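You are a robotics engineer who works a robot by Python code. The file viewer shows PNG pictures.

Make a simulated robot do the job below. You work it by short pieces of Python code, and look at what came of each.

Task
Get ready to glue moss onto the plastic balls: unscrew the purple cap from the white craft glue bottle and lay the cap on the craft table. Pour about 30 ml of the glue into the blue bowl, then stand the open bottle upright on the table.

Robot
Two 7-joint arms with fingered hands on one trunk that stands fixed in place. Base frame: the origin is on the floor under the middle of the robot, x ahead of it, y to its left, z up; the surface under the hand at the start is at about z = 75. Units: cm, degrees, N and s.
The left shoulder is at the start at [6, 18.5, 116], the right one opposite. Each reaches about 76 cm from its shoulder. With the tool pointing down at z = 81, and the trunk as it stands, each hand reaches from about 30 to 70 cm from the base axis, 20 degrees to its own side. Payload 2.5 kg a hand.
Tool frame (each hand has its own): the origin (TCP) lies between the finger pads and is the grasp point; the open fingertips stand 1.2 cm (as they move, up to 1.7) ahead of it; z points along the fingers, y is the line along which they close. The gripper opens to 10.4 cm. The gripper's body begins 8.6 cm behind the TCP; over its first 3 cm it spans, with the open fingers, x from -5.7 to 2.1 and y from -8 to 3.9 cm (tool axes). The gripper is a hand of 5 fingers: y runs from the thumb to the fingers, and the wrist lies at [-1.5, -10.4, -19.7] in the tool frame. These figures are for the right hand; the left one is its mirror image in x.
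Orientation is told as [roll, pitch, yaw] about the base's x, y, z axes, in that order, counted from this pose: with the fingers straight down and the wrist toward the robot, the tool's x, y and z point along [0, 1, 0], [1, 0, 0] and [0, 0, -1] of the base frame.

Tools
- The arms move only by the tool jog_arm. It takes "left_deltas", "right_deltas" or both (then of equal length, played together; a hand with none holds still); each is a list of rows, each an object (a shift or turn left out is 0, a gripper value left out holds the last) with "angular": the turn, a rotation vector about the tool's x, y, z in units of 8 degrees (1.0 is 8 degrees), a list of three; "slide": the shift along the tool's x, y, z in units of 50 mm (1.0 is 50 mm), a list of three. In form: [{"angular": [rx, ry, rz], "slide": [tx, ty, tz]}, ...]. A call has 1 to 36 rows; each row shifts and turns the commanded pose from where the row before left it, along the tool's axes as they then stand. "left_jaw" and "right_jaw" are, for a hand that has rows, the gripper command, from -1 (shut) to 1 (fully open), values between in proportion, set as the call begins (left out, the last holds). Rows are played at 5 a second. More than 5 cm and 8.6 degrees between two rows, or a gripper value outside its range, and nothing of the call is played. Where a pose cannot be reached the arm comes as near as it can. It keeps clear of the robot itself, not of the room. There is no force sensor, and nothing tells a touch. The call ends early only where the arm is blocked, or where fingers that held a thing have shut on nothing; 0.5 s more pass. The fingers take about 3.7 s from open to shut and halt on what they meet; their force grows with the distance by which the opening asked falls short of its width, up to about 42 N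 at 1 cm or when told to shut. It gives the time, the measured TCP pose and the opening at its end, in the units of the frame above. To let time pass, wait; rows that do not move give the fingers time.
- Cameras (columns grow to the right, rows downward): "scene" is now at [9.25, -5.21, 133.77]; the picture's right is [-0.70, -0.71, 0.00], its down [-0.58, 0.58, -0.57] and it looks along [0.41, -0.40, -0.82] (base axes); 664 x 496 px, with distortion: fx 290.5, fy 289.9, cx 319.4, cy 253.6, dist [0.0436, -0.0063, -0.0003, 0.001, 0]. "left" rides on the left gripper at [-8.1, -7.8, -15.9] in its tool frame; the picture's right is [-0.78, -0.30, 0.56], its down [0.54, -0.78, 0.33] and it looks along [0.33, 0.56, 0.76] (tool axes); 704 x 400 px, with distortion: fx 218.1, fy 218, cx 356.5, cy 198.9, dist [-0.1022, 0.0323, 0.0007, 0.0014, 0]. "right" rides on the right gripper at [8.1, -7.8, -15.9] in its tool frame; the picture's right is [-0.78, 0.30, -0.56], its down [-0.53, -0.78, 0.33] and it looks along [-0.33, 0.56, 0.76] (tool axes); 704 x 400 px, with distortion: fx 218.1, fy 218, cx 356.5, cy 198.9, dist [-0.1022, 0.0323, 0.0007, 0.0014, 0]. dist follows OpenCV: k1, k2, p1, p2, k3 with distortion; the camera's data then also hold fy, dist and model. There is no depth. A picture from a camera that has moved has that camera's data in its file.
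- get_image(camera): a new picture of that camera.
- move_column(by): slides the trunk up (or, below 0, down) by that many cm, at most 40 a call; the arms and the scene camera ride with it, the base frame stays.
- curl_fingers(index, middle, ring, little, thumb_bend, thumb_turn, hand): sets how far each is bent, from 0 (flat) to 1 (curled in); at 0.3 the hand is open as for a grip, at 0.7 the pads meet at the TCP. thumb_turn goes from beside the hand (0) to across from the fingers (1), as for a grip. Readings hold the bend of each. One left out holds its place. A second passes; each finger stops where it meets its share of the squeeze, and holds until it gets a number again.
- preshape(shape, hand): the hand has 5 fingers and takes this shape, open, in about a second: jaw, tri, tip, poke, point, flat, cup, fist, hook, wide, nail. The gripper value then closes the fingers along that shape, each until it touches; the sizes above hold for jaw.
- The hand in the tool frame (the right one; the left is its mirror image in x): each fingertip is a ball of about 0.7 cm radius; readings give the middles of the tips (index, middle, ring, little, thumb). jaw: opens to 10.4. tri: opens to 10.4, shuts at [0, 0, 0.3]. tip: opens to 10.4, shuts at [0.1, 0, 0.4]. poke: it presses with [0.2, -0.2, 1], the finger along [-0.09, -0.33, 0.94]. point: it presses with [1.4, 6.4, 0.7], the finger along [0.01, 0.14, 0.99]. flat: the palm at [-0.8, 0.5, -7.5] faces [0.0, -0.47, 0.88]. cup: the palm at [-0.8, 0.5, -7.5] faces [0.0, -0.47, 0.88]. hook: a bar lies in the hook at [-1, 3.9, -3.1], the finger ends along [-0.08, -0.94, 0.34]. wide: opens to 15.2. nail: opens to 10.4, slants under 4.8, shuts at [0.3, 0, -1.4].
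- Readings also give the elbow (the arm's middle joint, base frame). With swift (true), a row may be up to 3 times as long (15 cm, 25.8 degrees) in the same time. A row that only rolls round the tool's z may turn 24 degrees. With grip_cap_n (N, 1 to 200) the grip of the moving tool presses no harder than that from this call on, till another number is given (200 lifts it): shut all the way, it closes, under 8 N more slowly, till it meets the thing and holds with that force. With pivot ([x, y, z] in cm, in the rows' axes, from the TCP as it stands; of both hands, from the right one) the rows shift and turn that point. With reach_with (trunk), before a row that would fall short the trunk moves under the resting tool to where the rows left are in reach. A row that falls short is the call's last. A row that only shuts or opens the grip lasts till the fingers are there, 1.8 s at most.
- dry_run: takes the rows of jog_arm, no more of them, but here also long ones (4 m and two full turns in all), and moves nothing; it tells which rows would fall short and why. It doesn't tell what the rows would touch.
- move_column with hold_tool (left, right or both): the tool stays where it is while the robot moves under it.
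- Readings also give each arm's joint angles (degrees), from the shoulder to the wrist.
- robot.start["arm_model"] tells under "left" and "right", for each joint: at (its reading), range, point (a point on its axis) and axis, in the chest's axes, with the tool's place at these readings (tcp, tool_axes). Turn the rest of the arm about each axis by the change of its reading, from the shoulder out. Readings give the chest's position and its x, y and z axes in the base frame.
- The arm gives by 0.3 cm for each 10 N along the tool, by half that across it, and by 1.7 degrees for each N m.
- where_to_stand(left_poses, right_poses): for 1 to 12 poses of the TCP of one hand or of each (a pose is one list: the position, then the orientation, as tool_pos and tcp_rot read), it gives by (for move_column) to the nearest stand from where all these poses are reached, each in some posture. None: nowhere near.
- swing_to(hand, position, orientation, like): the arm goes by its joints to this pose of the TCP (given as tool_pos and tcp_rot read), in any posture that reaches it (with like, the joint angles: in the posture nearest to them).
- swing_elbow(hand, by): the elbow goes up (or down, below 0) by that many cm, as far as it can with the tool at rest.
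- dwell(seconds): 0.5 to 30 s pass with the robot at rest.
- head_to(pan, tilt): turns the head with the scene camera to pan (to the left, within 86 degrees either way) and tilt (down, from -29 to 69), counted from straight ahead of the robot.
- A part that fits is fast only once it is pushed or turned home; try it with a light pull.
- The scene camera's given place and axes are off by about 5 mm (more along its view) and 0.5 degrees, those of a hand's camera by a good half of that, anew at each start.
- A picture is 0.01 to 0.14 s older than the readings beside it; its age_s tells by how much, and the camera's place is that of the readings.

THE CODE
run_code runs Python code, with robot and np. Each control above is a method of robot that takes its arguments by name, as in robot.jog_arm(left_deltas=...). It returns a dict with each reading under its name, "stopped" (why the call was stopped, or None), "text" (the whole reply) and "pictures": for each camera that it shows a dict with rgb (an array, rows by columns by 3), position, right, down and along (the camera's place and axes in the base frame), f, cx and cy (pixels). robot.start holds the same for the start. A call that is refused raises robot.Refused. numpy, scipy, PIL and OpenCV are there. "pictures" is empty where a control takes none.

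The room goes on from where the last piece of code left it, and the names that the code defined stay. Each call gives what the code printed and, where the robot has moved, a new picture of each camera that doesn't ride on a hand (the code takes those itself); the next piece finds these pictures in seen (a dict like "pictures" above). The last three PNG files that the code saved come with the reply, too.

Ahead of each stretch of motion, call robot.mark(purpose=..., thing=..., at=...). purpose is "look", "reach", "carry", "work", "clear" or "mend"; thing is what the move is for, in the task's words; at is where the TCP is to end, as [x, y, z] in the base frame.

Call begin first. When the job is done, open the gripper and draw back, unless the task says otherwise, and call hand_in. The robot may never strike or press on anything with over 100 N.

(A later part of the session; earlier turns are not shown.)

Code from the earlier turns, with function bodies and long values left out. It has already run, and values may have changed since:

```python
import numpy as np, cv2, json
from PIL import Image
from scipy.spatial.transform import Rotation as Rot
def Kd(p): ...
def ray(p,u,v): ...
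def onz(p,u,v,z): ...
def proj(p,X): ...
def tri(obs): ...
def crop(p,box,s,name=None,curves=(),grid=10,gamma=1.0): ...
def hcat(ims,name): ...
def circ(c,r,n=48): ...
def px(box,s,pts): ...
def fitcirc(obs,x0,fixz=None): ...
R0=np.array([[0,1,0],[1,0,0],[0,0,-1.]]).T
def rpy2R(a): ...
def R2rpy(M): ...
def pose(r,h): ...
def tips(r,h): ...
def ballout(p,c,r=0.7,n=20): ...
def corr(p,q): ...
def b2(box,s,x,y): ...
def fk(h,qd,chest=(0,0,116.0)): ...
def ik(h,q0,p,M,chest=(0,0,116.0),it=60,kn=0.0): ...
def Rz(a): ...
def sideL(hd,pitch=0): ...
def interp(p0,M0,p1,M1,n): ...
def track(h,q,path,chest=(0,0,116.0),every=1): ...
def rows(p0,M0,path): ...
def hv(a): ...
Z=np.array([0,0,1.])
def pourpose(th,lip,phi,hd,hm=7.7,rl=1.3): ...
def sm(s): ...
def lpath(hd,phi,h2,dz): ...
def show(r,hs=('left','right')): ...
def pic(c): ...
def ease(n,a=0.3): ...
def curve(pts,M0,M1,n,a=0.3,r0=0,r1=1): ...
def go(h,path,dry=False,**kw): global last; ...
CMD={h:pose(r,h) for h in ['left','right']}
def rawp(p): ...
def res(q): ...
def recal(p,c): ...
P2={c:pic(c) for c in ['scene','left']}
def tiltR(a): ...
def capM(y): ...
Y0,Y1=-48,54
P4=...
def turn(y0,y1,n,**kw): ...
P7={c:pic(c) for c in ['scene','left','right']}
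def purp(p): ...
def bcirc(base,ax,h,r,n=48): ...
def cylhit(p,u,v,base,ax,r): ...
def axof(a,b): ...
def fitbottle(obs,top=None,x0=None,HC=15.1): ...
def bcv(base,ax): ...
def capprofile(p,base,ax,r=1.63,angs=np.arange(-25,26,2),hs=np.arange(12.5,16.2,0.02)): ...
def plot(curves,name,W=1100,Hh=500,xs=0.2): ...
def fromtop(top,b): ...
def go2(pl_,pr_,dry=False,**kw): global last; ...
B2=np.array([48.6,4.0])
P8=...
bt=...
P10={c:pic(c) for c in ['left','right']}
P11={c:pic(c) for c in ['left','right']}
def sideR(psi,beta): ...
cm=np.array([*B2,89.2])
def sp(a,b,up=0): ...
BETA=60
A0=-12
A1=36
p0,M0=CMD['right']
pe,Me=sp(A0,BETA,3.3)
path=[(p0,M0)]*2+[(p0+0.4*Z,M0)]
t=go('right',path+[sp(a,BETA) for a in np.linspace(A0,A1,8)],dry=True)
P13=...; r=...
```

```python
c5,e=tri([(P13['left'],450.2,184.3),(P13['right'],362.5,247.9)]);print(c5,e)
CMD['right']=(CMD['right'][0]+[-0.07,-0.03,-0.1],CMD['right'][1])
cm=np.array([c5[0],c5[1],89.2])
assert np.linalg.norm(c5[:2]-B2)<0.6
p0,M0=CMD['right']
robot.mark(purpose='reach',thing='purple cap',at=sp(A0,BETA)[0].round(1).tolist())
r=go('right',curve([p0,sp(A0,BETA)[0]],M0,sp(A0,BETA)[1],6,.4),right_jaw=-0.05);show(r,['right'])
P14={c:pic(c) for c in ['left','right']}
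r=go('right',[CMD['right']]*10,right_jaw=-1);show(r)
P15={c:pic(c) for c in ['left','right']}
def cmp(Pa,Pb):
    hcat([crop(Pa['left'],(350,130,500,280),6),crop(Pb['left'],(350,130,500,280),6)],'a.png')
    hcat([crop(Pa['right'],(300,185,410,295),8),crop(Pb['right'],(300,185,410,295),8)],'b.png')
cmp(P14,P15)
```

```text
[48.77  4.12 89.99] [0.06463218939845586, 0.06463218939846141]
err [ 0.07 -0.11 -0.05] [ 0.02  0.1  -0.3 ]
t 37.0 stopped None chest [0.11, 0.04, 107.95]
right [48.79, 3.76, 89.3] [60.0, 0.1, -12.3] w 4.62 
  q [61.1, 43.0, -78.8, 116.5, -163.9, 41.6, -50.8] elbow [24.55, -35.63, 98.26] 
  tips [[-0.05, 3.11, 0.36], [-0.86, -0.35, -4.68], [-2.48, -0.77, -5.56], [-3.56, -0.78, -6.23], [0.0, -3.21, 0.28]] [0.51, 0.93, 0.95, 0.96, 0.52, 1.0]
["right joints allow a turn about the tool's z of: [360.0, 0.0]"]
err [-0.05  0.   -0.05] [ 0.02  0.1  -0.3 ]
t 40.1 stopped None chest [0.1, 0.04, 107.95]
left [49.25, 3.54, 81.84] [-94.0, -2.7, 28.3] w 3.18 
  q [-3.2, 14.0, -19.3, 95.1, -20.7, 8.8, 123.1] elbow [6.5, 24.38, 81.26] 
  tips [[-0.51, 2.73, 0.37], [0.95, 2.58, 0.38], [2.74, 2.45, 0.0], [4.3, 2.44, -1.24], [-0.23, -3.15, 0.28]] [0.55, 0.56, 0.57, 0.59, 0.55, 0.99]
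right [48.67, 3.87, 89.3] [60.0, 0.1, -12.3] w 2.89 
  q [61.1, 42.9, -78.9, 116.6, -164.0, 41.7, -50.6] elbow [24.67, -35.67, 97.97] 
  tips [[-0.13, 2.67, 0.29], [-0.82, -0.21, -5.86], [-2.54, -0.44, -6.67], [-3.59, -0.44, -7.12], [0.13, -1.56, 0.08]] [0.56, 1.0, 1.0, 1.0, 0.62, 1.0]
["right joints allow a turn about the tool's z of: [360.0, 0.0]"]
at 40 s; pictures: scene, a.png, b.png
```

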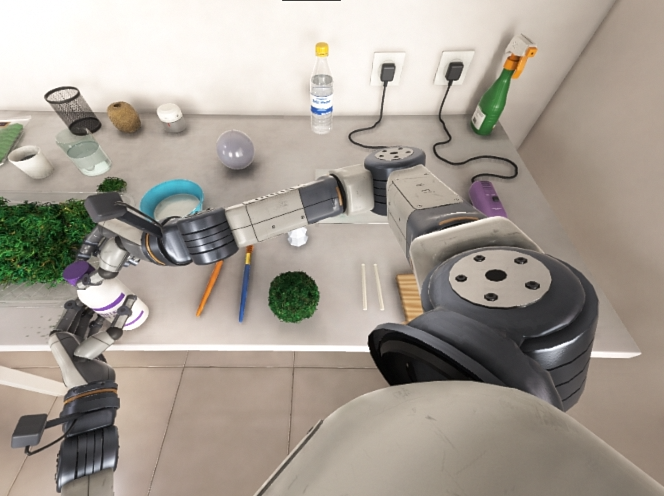

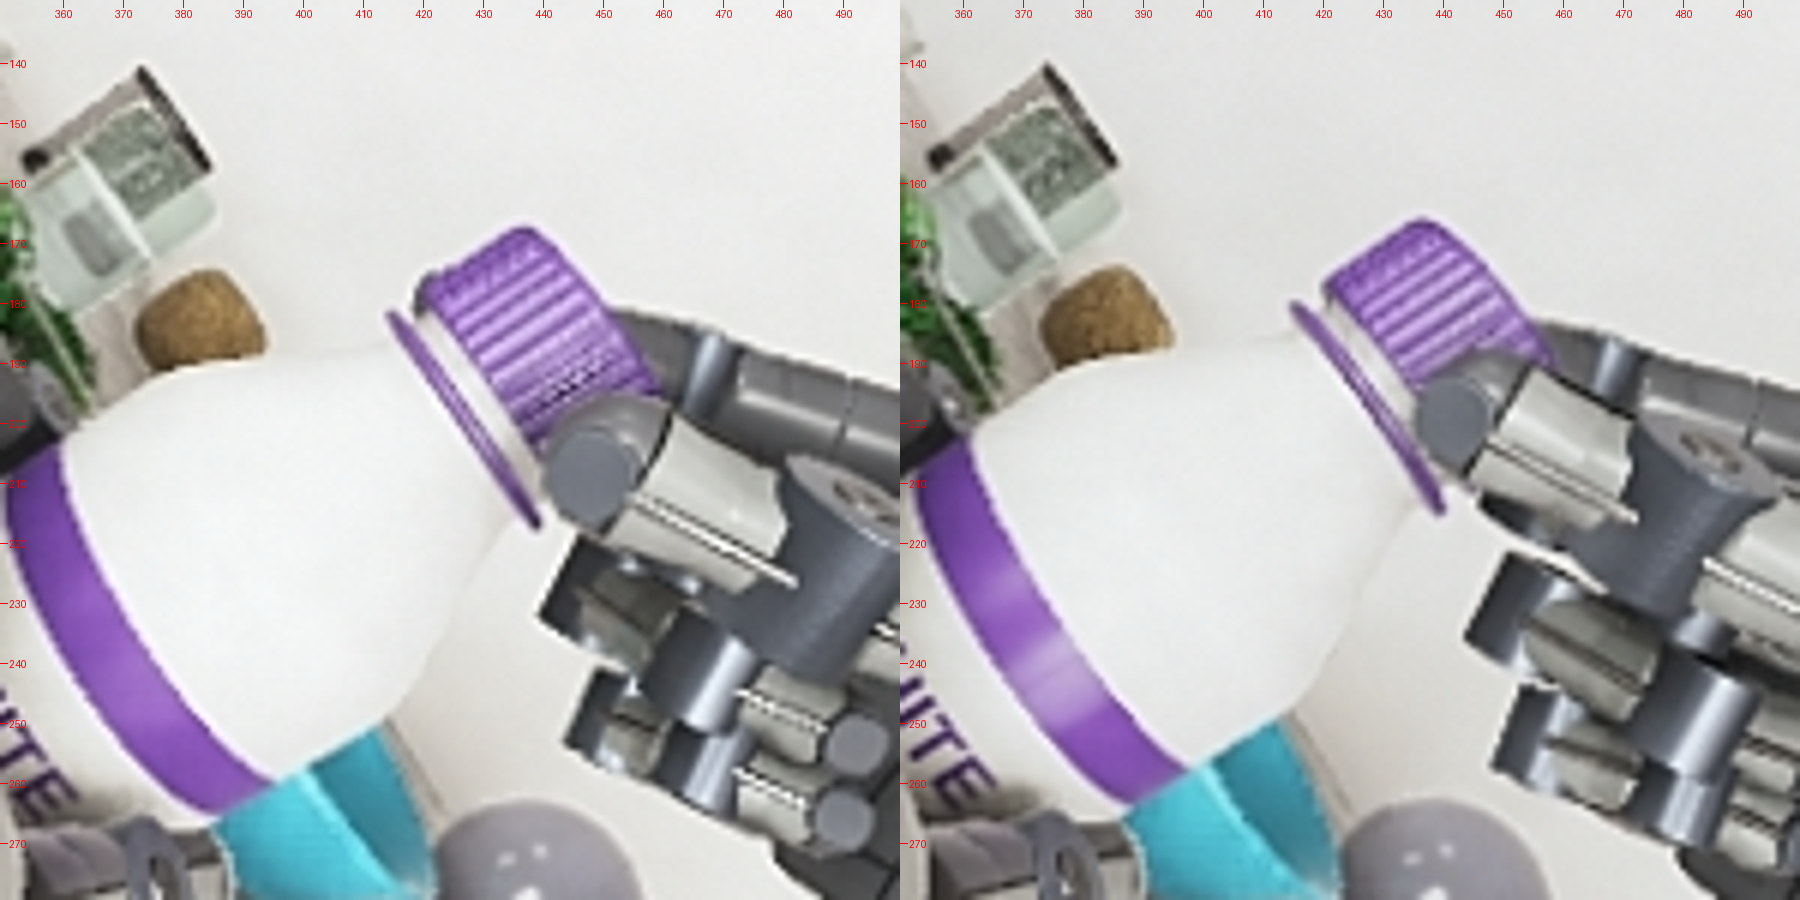

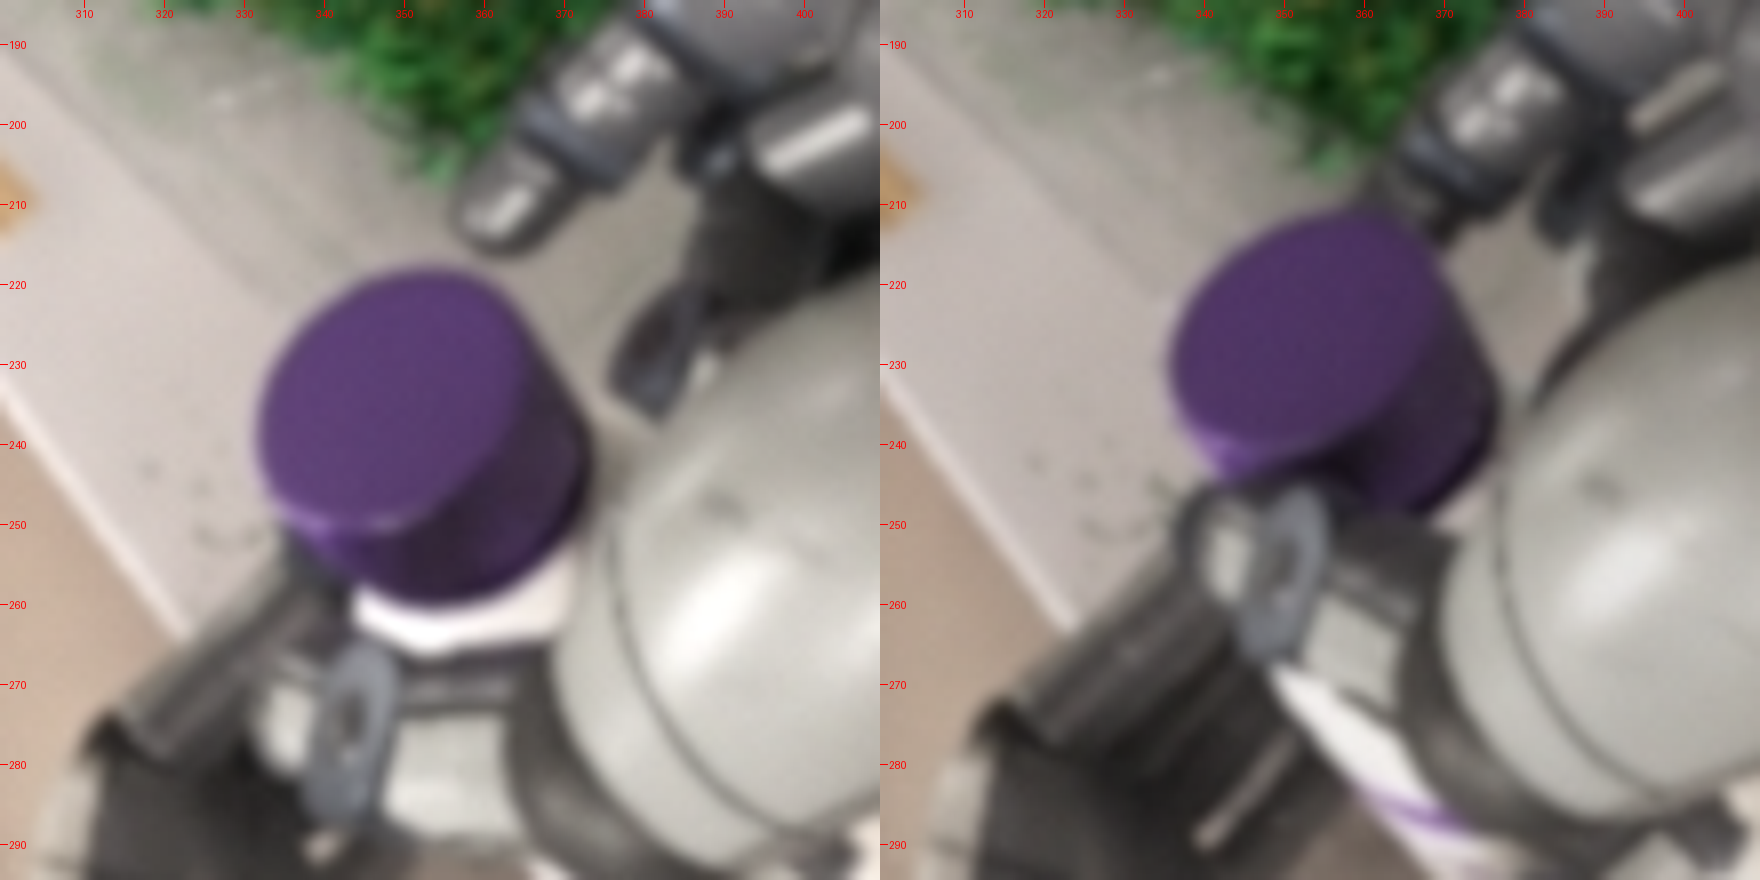

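```python
off=np.array([0,0.55,0.25])
def sp2(a,b,c): M=sideR(a,b);return (c-M@off,M)
p0,M0=CMD['right'];c_now=p0+M0@off
robot.mark(purpose='work',thing='purple cap',at=cm.round(1).tolist())
path=[sp2(A0+20*s,BETA,c_now+(cm-c_now)*s) for s in ease(6,.3)]
t=go('right',path,dry=True);print(t)
r=go('right',path);show(r)
P16={c:pic(c) for c in ['left','right']};cmp(P15,P16)
```

```text
max step 0.1114743773942669 4.736842105263159
every row is in reach
right fingertips at the last pose, as now bent (base frame): [[50.9, 4.3, 89.1], [48.9, -1.8, 91.5], [48.9, -3.2, 90.5], [48.9, -4.2, 89.7], [46.8, 3.7, 89.4]]
err [ 0.2  -0.12  0.03] [ 0.07  0.21 -0.5 ]
t 41.6 stopped None chest [0.11, 0.05, 107.95]
left [49.23, 3.56, 81.97] [-94.0, -3.1, 28.9] w 3.18 
  q [-3.7, 13.1, -18.8, 95.6, -21.2, 8.6, 122.4] elbow [6.33, 23.79, 81.68] 
  tips [[-0.68, 2.61, 0.43], [0.95, 2.58, 0.38], [2.74, 2.45, 0.0], [4.27, 2.54, -1.17], [0.08, -3.09, 0.29]] [0.55, 0.56, 0.56, 0.58, 0.55, 1.0]
right [48.46, 3.71, 89.36] [60.1, 0.2, 7.5] w 2.95 
  q [85.7, 44.2, -105.7, 103.3, -129.3, 7.3, -75.7] elbow [26.46, -35.83, 106.18] 
  tips [[-0.18, 2.52, 0.2], [-0.82, -0.21, -5.86], [-2.54, -0.44, -6.67], [-3.59, -0.44, -7.12], [0.07, -1.49, 0.19]] [0.57, 1.0, 1.0, 1.0, 0.61, 1.0]
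["right joints allow a turn about the tool's z of: [140.0, -110.0]"]
at 42 s; pictures: scene, a.png, b.png
```

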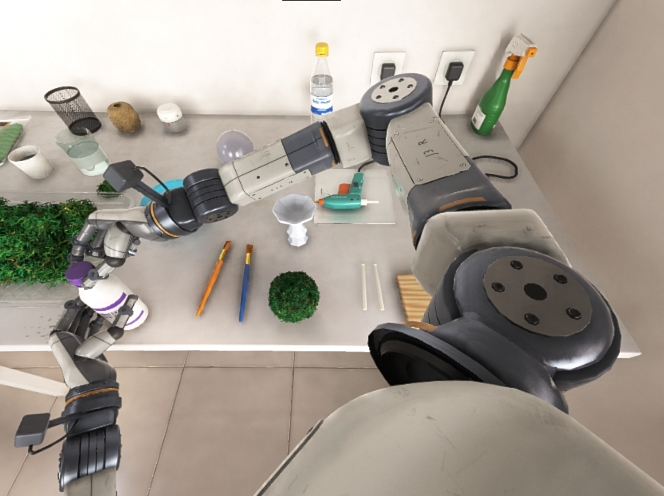

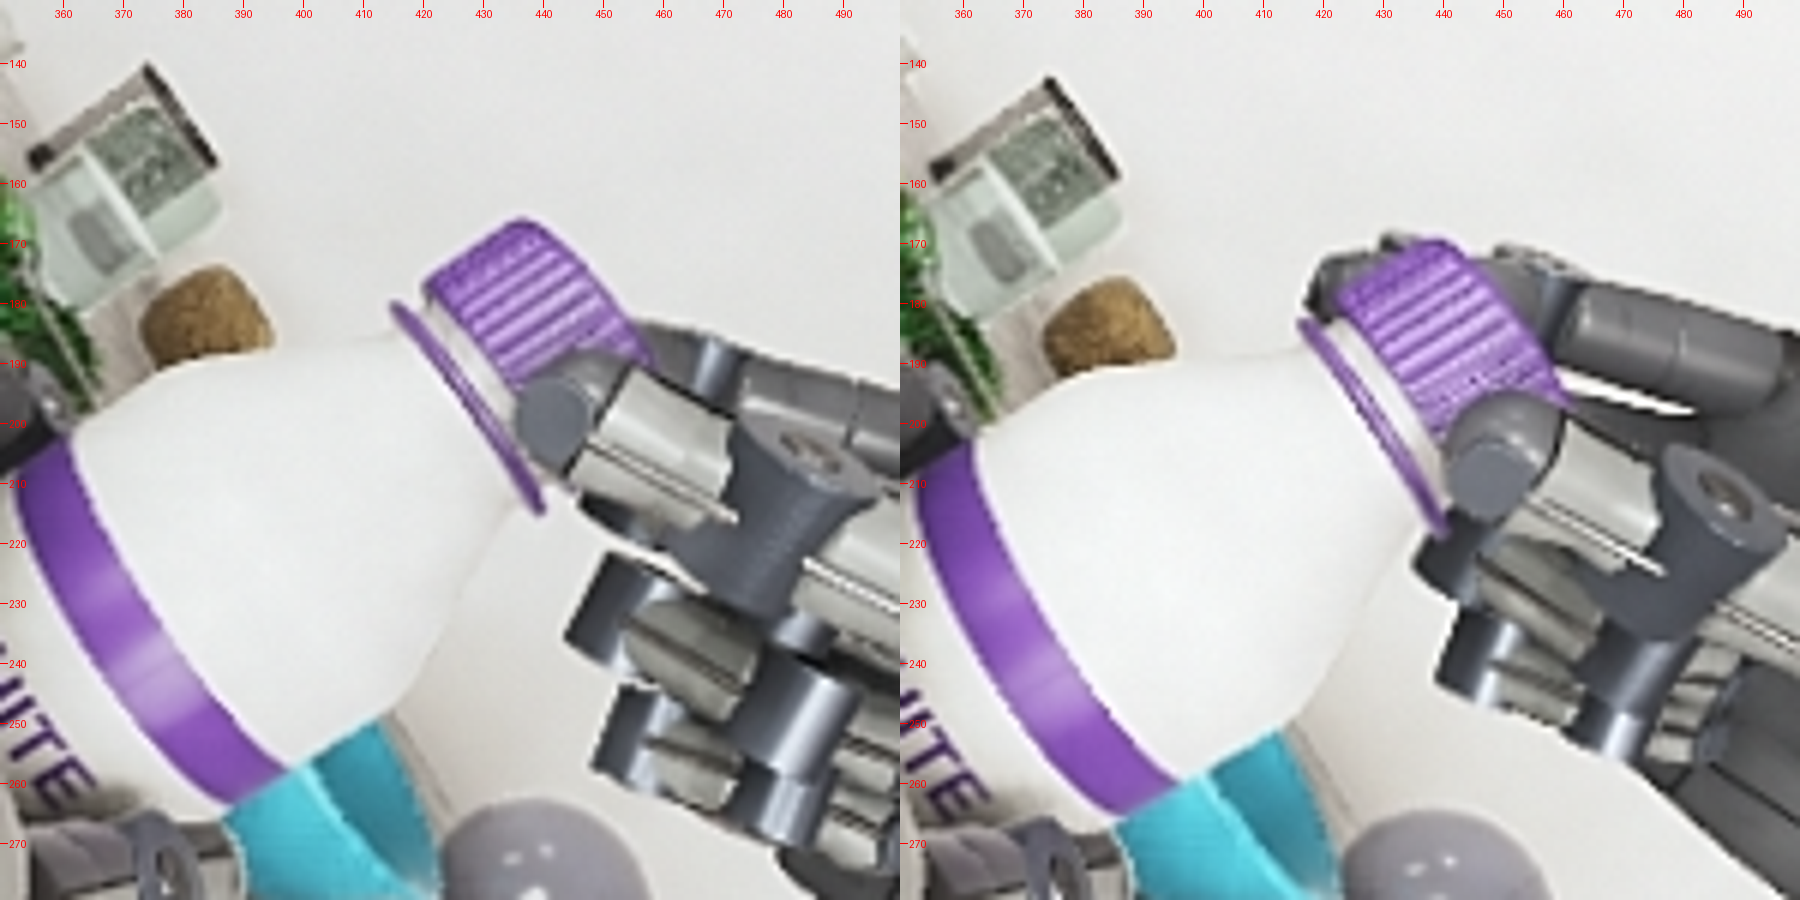

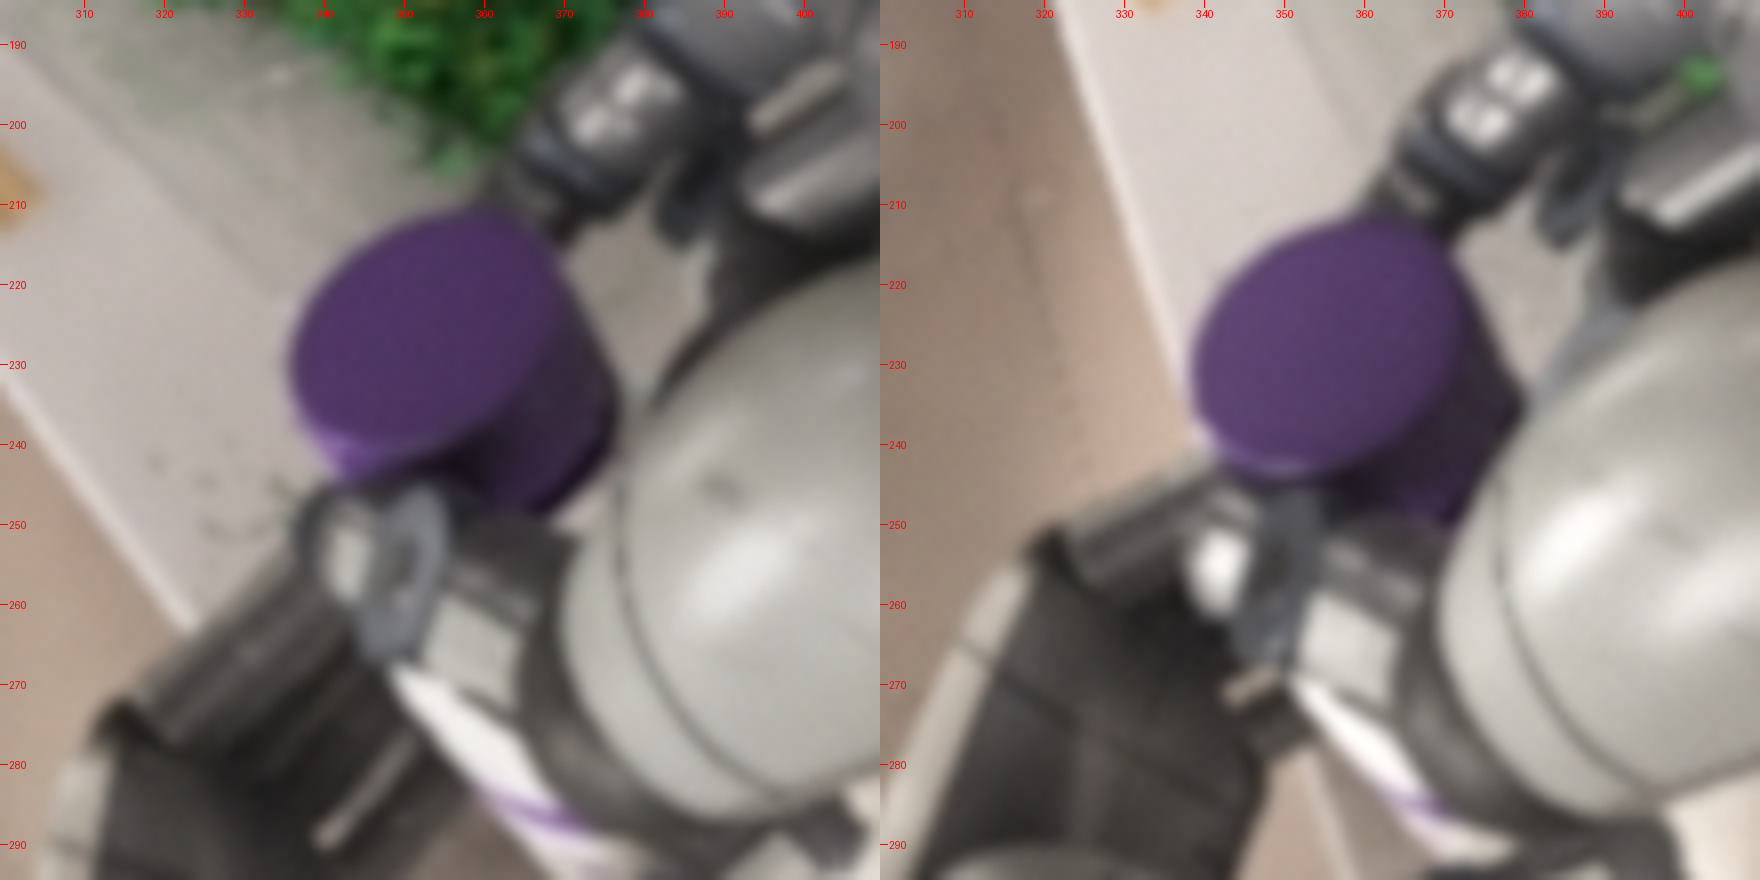

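```python
from scipy import ndimage as ndi
def ringfit(p,box=(405,168,452,232)):
    x0,y0,x1,y1=box
    Pm=purp(p)[y0:y1,x0:x1];up=ndi.zoom(Pm,6,order=3,grid_mode=True,mode='nearest')
    lab,n=ndi.label(up>0.12);best=None
    for i in range(1,n+1):
        yy,xx=np.nonzero(lab==i)
        if len(xx)<600:continue
        pts=np.stack([(xx+.5)/6-.5+x0,(yy+.5)/6-.5+y0],1);c=pts.mean(0);U,s,Vt=np.linalg.svd(pts-c,full_matrices=False)
        if best is None or s[0]/s[1]>best[0]:best=(s[0]/s[1],pts,c,Vt[0])
    _,pts,c,d=best
    if d[1]<0:d=-d
    t=(pts-c)@d
    e0=pts[t<t.min()+.7].mean(0);e1=pts[t>t.max()-.7].mean(0)
    return e0,e1
def rect(p,s=10):
    e0,e1=ringfit(p);o,r0=ray(p,*e0);_,r1=ray(p,*e1)
    m=r0+r1;m/=np.linalg.norm(m);w=r1-r0;half=np.arcsin(np.linalg.norm(w)/2);w/=np.linalg.norm(w)
    c=o+m*1.58/np.sin(half)
    ax=Z-w*(Z@w);ax/=np.linalg.norm(ax);v=np.cross(w,ax)
    if v@m>0:v=-v
    A=np.radians(np.arange(-75,75,.25));Hh=np.arange(2.6,-0.5,-0.01)
    X=c+Hh[:,None,None]*ax+1.65*(np.cos(A)[None,:,None]*v+np.sin(A)[None,:,None]*w)
    uv=proj(p,X.reshape(-1,3)).reshape(len(Hh),len(A),2).astype(np.float32)
    return cv2.remap(p['rgb'],uv[...,0],uv[...,1],cv2.INTER_CUBIC),c,np.degrees(np.arctan2(v[1],v[0]))
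def rects(Ps,name='a.png'):
    ims=[]
    for Pp in Ps:
        im,c,a=rect(Pp['left']);print(c,round(a,1));ims.append(im)
    k=(len(ims)+1)//2
    if len(ims)%2:ims.append(ims[-1]*0)
    Image.fromarray(np.hstack([np.vstack(ims[:k]),np.vstack(ims[k:])])).save(name)
rects([P7,P8,P10,P11,P13,P14,P15,P16])
```

```text
[49.01  7.58 88.42] 144.8
[47.87  3.94 88.54] 143.6
[48.36  4.32 88.03] 143.8
[48.61  4.66 87.97] 144.7
[48.37  4.41 87.9 ] 144.2
[48.36  4.35 87.88] 144.0
[48.9   4.2  88.08] 144.4
[48.36  4.07 88.2 ] 144.3
at 42 s; pictures: a.png
```

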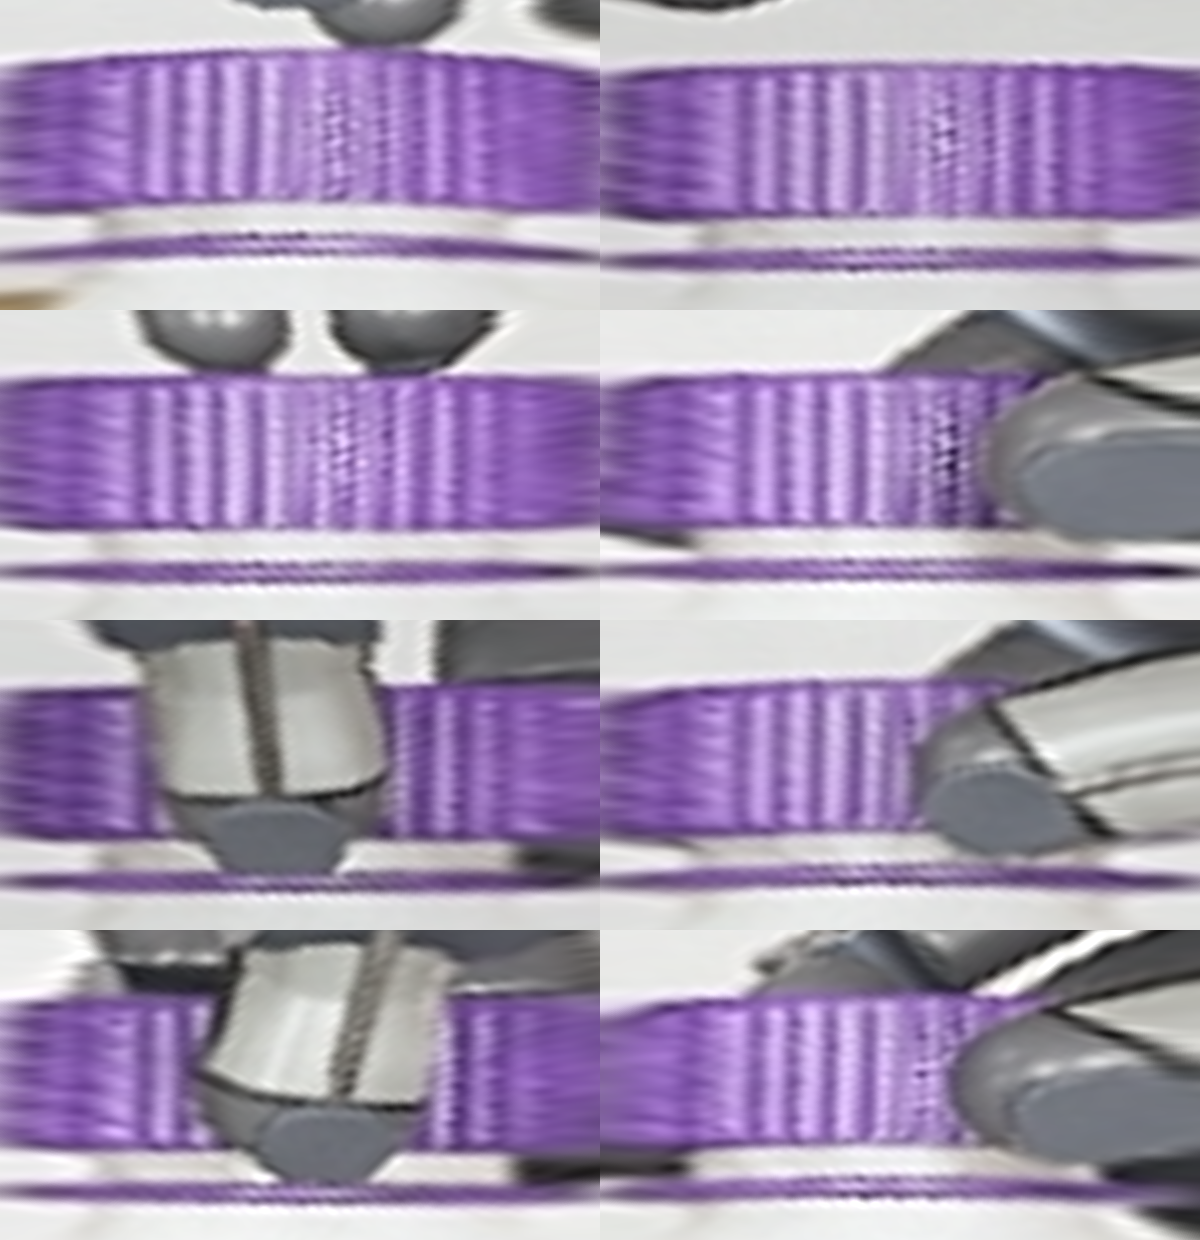

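```python
path=[sp2(8+22.5*s,BETA,cm) for s in ease(6,.3)]
t=go('right',path,dry=True);print(t)
r=go('right',path);show(r)
P17={c:pic(c) for c in ['left','right']};cmp(P16,P17);rects([P15,P16,P17,P4,P2,P13],'c.png')
```

```text
max step 0.054955120583329124 5.328947368421052
every row is in reach
right fingertips at the last pose, as now bent (base frame): [[50.6, 4.9, 89.1], [51.1, -1.3, 91.5], [51.7, -2.6, 90.4], [52.1, -3.6, 89.7], [47.1, 3.0, 89.3]]
err [-0.01  0.07 -0.01] [ 0.55 -0.14 -0.7 ]
t 43.1 stopped None chest [0.1, 0.03, 107.97]
left [49.31, 3.48, 81.93] [-94.0, -2.9, 29.0] w 3.21 
  q [-3.5, 13.2, -19.0, 95.4, -21.1, 8.4, 122.5] elbow [6.0, 23.99, 81.41] 
  tips [[-0.67, 2.68, 0.42], [0.94, 2.54, 0.41], [2.73, 2.36, -0.05], [4.4, 2.44, -1.3], [0.08, -3.09, 0.29]] [0.55, 0.56, 0.57, 0.58, 0.55, 1.0]
right [48.4, 3.72, 89.32] [60.4, -0.4, 29.8] w 2.74 
  q [106.3, 23.4, -142.9, 78.9, -137.4, -38.7, -54.3] elbow [30.68, -28.23, 113.34] 
  tips [[0.21, 1.95, 0.19], [-0.75, -0.24, -6.03], [-2.54, -0.44, -6.67], [-3.59, -0.44, -7.12], [0.21, -1.12, 0.07]] [0.62, 1.0, 1.0, 1.0, 0.63, 1.0]
["right joints allow a turn about the tool's z of: [30.0, -50.0]"]
[48.9   4.2  88.08] 144.4
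[48.36  4.07 88.2 ] 144.3
[48.83  3.51 88.22] 143.7
[48.62  7.13 88.01] 142.8
[48.62  7.02 87.89] 142.7
[48.37  4.41 87.9 ] 144.2
at 43 s; pictures: scene, a.png, b.png, c.png
```

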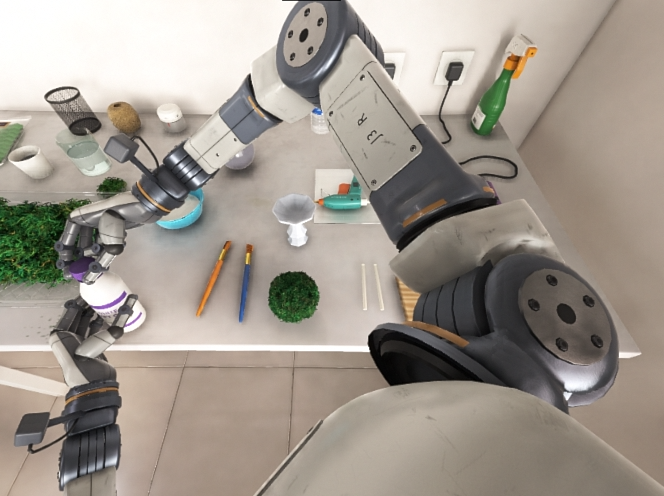

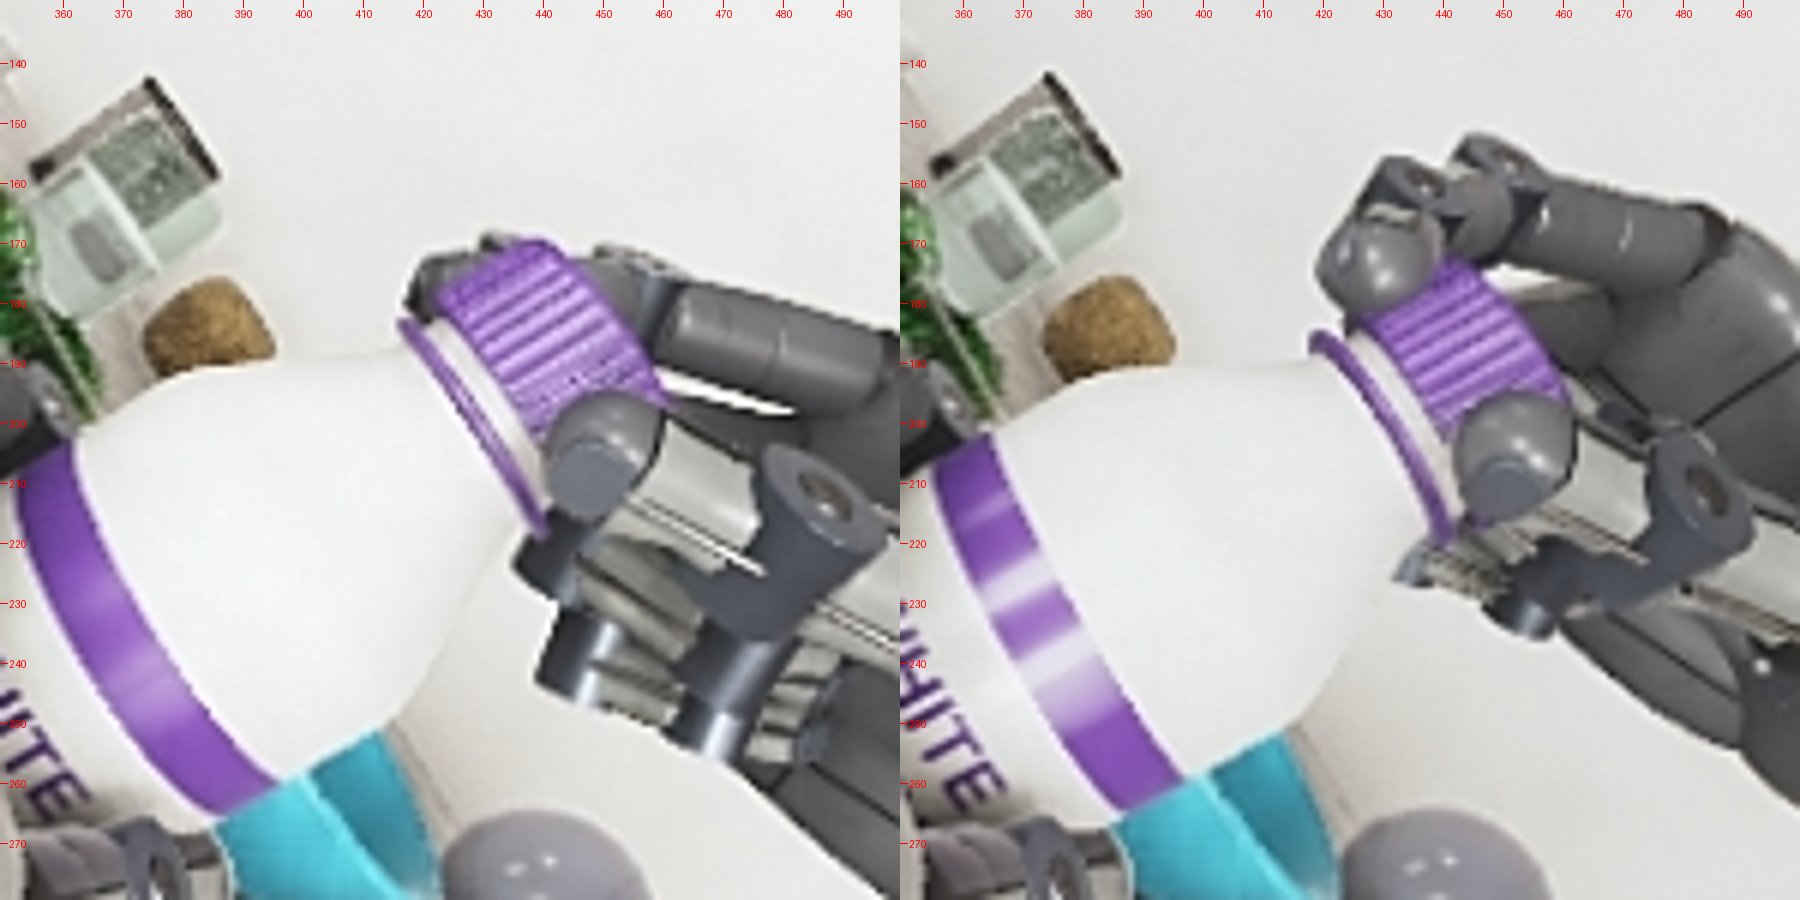

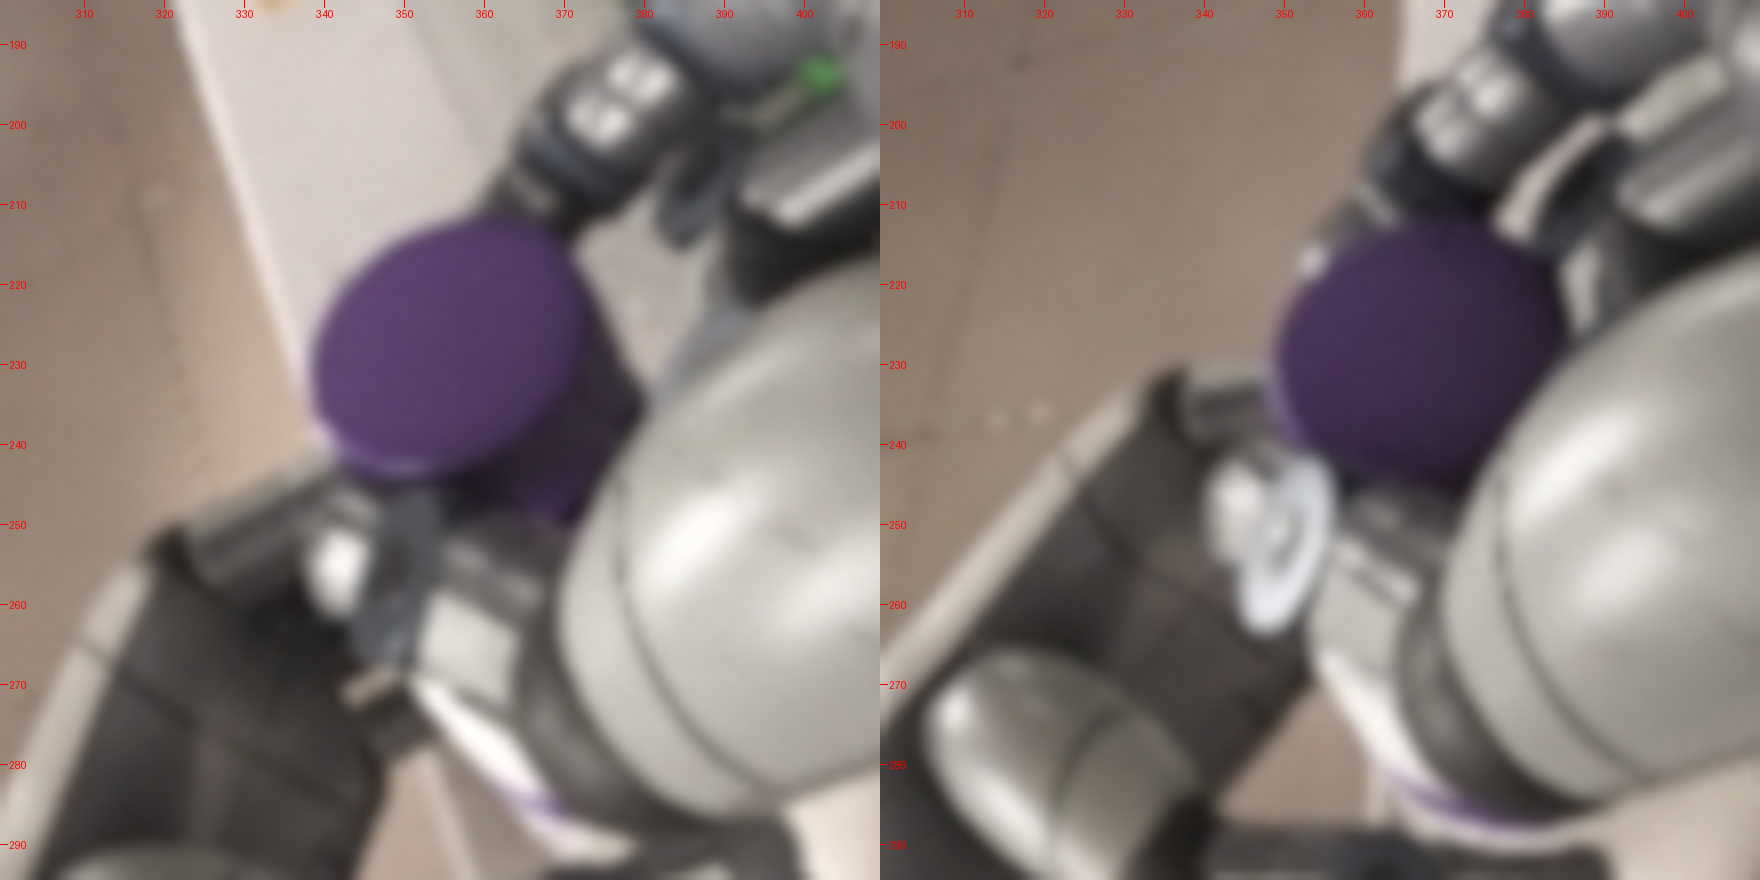

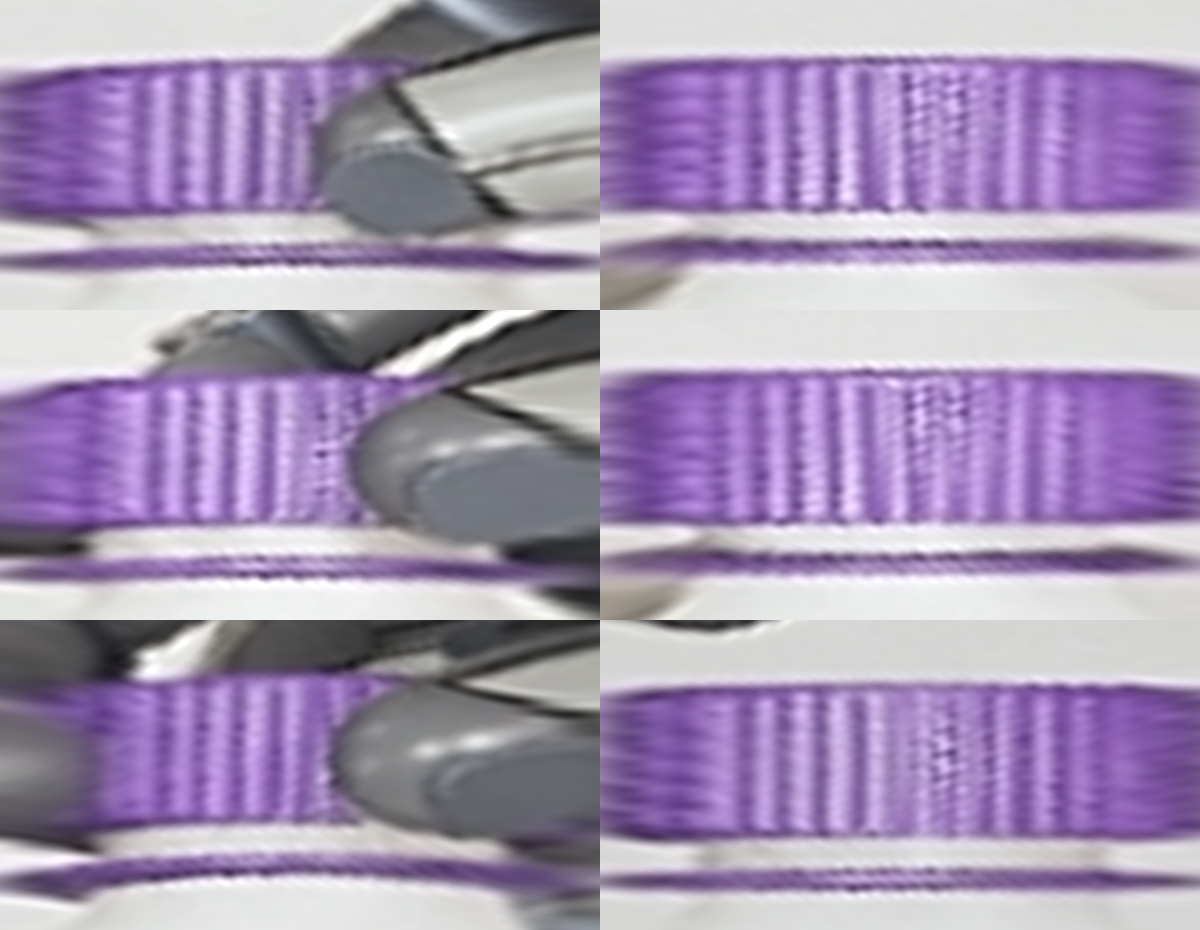

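```python
def gap(Pp,cols=(170,300)):
    im,c,a=rect(Pp['left']);G=im[...,1].astype(float);o=[]
    for x in range(cols[0],cols[1],19):
        g=G[:,x:x+38].mean(1)
        w=195+np.argmax(g[195:243]);hi=g[w];lo=np.median(g[w-60:w-30])
        i=w
        while g[i]>(hi+lo)/2:i-=1
        e1=i+((hi+lo)/2-g[i])/(g[i+1]-g[i])
        m=w+np.argmin(g[w:w+45]);hi2=np.median(g[m+20:m+35]);th=(hi2+g[m])/2
        j=m+22
        while g[j]>th:j-=1
        e2=j+(th-g[j])/(g[j+1]-g[j])
        wt=np.clip(min(hi,hi2)-g[w:m+22],0,None);ce=(wt*np.arange(w,m+22)).sum()/wt.sum()
        o.append((e2-e1,ce-e1,ce))
    return np.mean(o,0)
for n in [2,3,4,6,7,8,13,14,15,16,17]:
    try:print(n,gap(globals()['P%d'%n]))
    except Exception as e:print(n,e)
P17['scene']=pic('scene')
crop(P17['left'],(270,110,560,330),5,'a.png',bcv(bt,Z))
crop(P17['scene'],(20,190,200,360),7,'b.png',bcv(bt,Z))
```

```text
2 [ 47.7   37.24 252.38]
3 [ 48.61  36.9  248.42]
4 [ 47.69  36.61 249.68]
6 [ 48.71  37.05 262.34]
7 [ 51.43  39.82 244.19]
8 [ 51.92  40.95 262.62]
13 [ 51.2   40.29 259.63]
14 [ 51.62  40.49 259.47]
15 [ 51.06  40.53 255.11]
16 [ 51.    40.31 257.4 ]
17 [ 50.44  40.32 245.68]
at 43 s; pictures: a.png, b.png
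```

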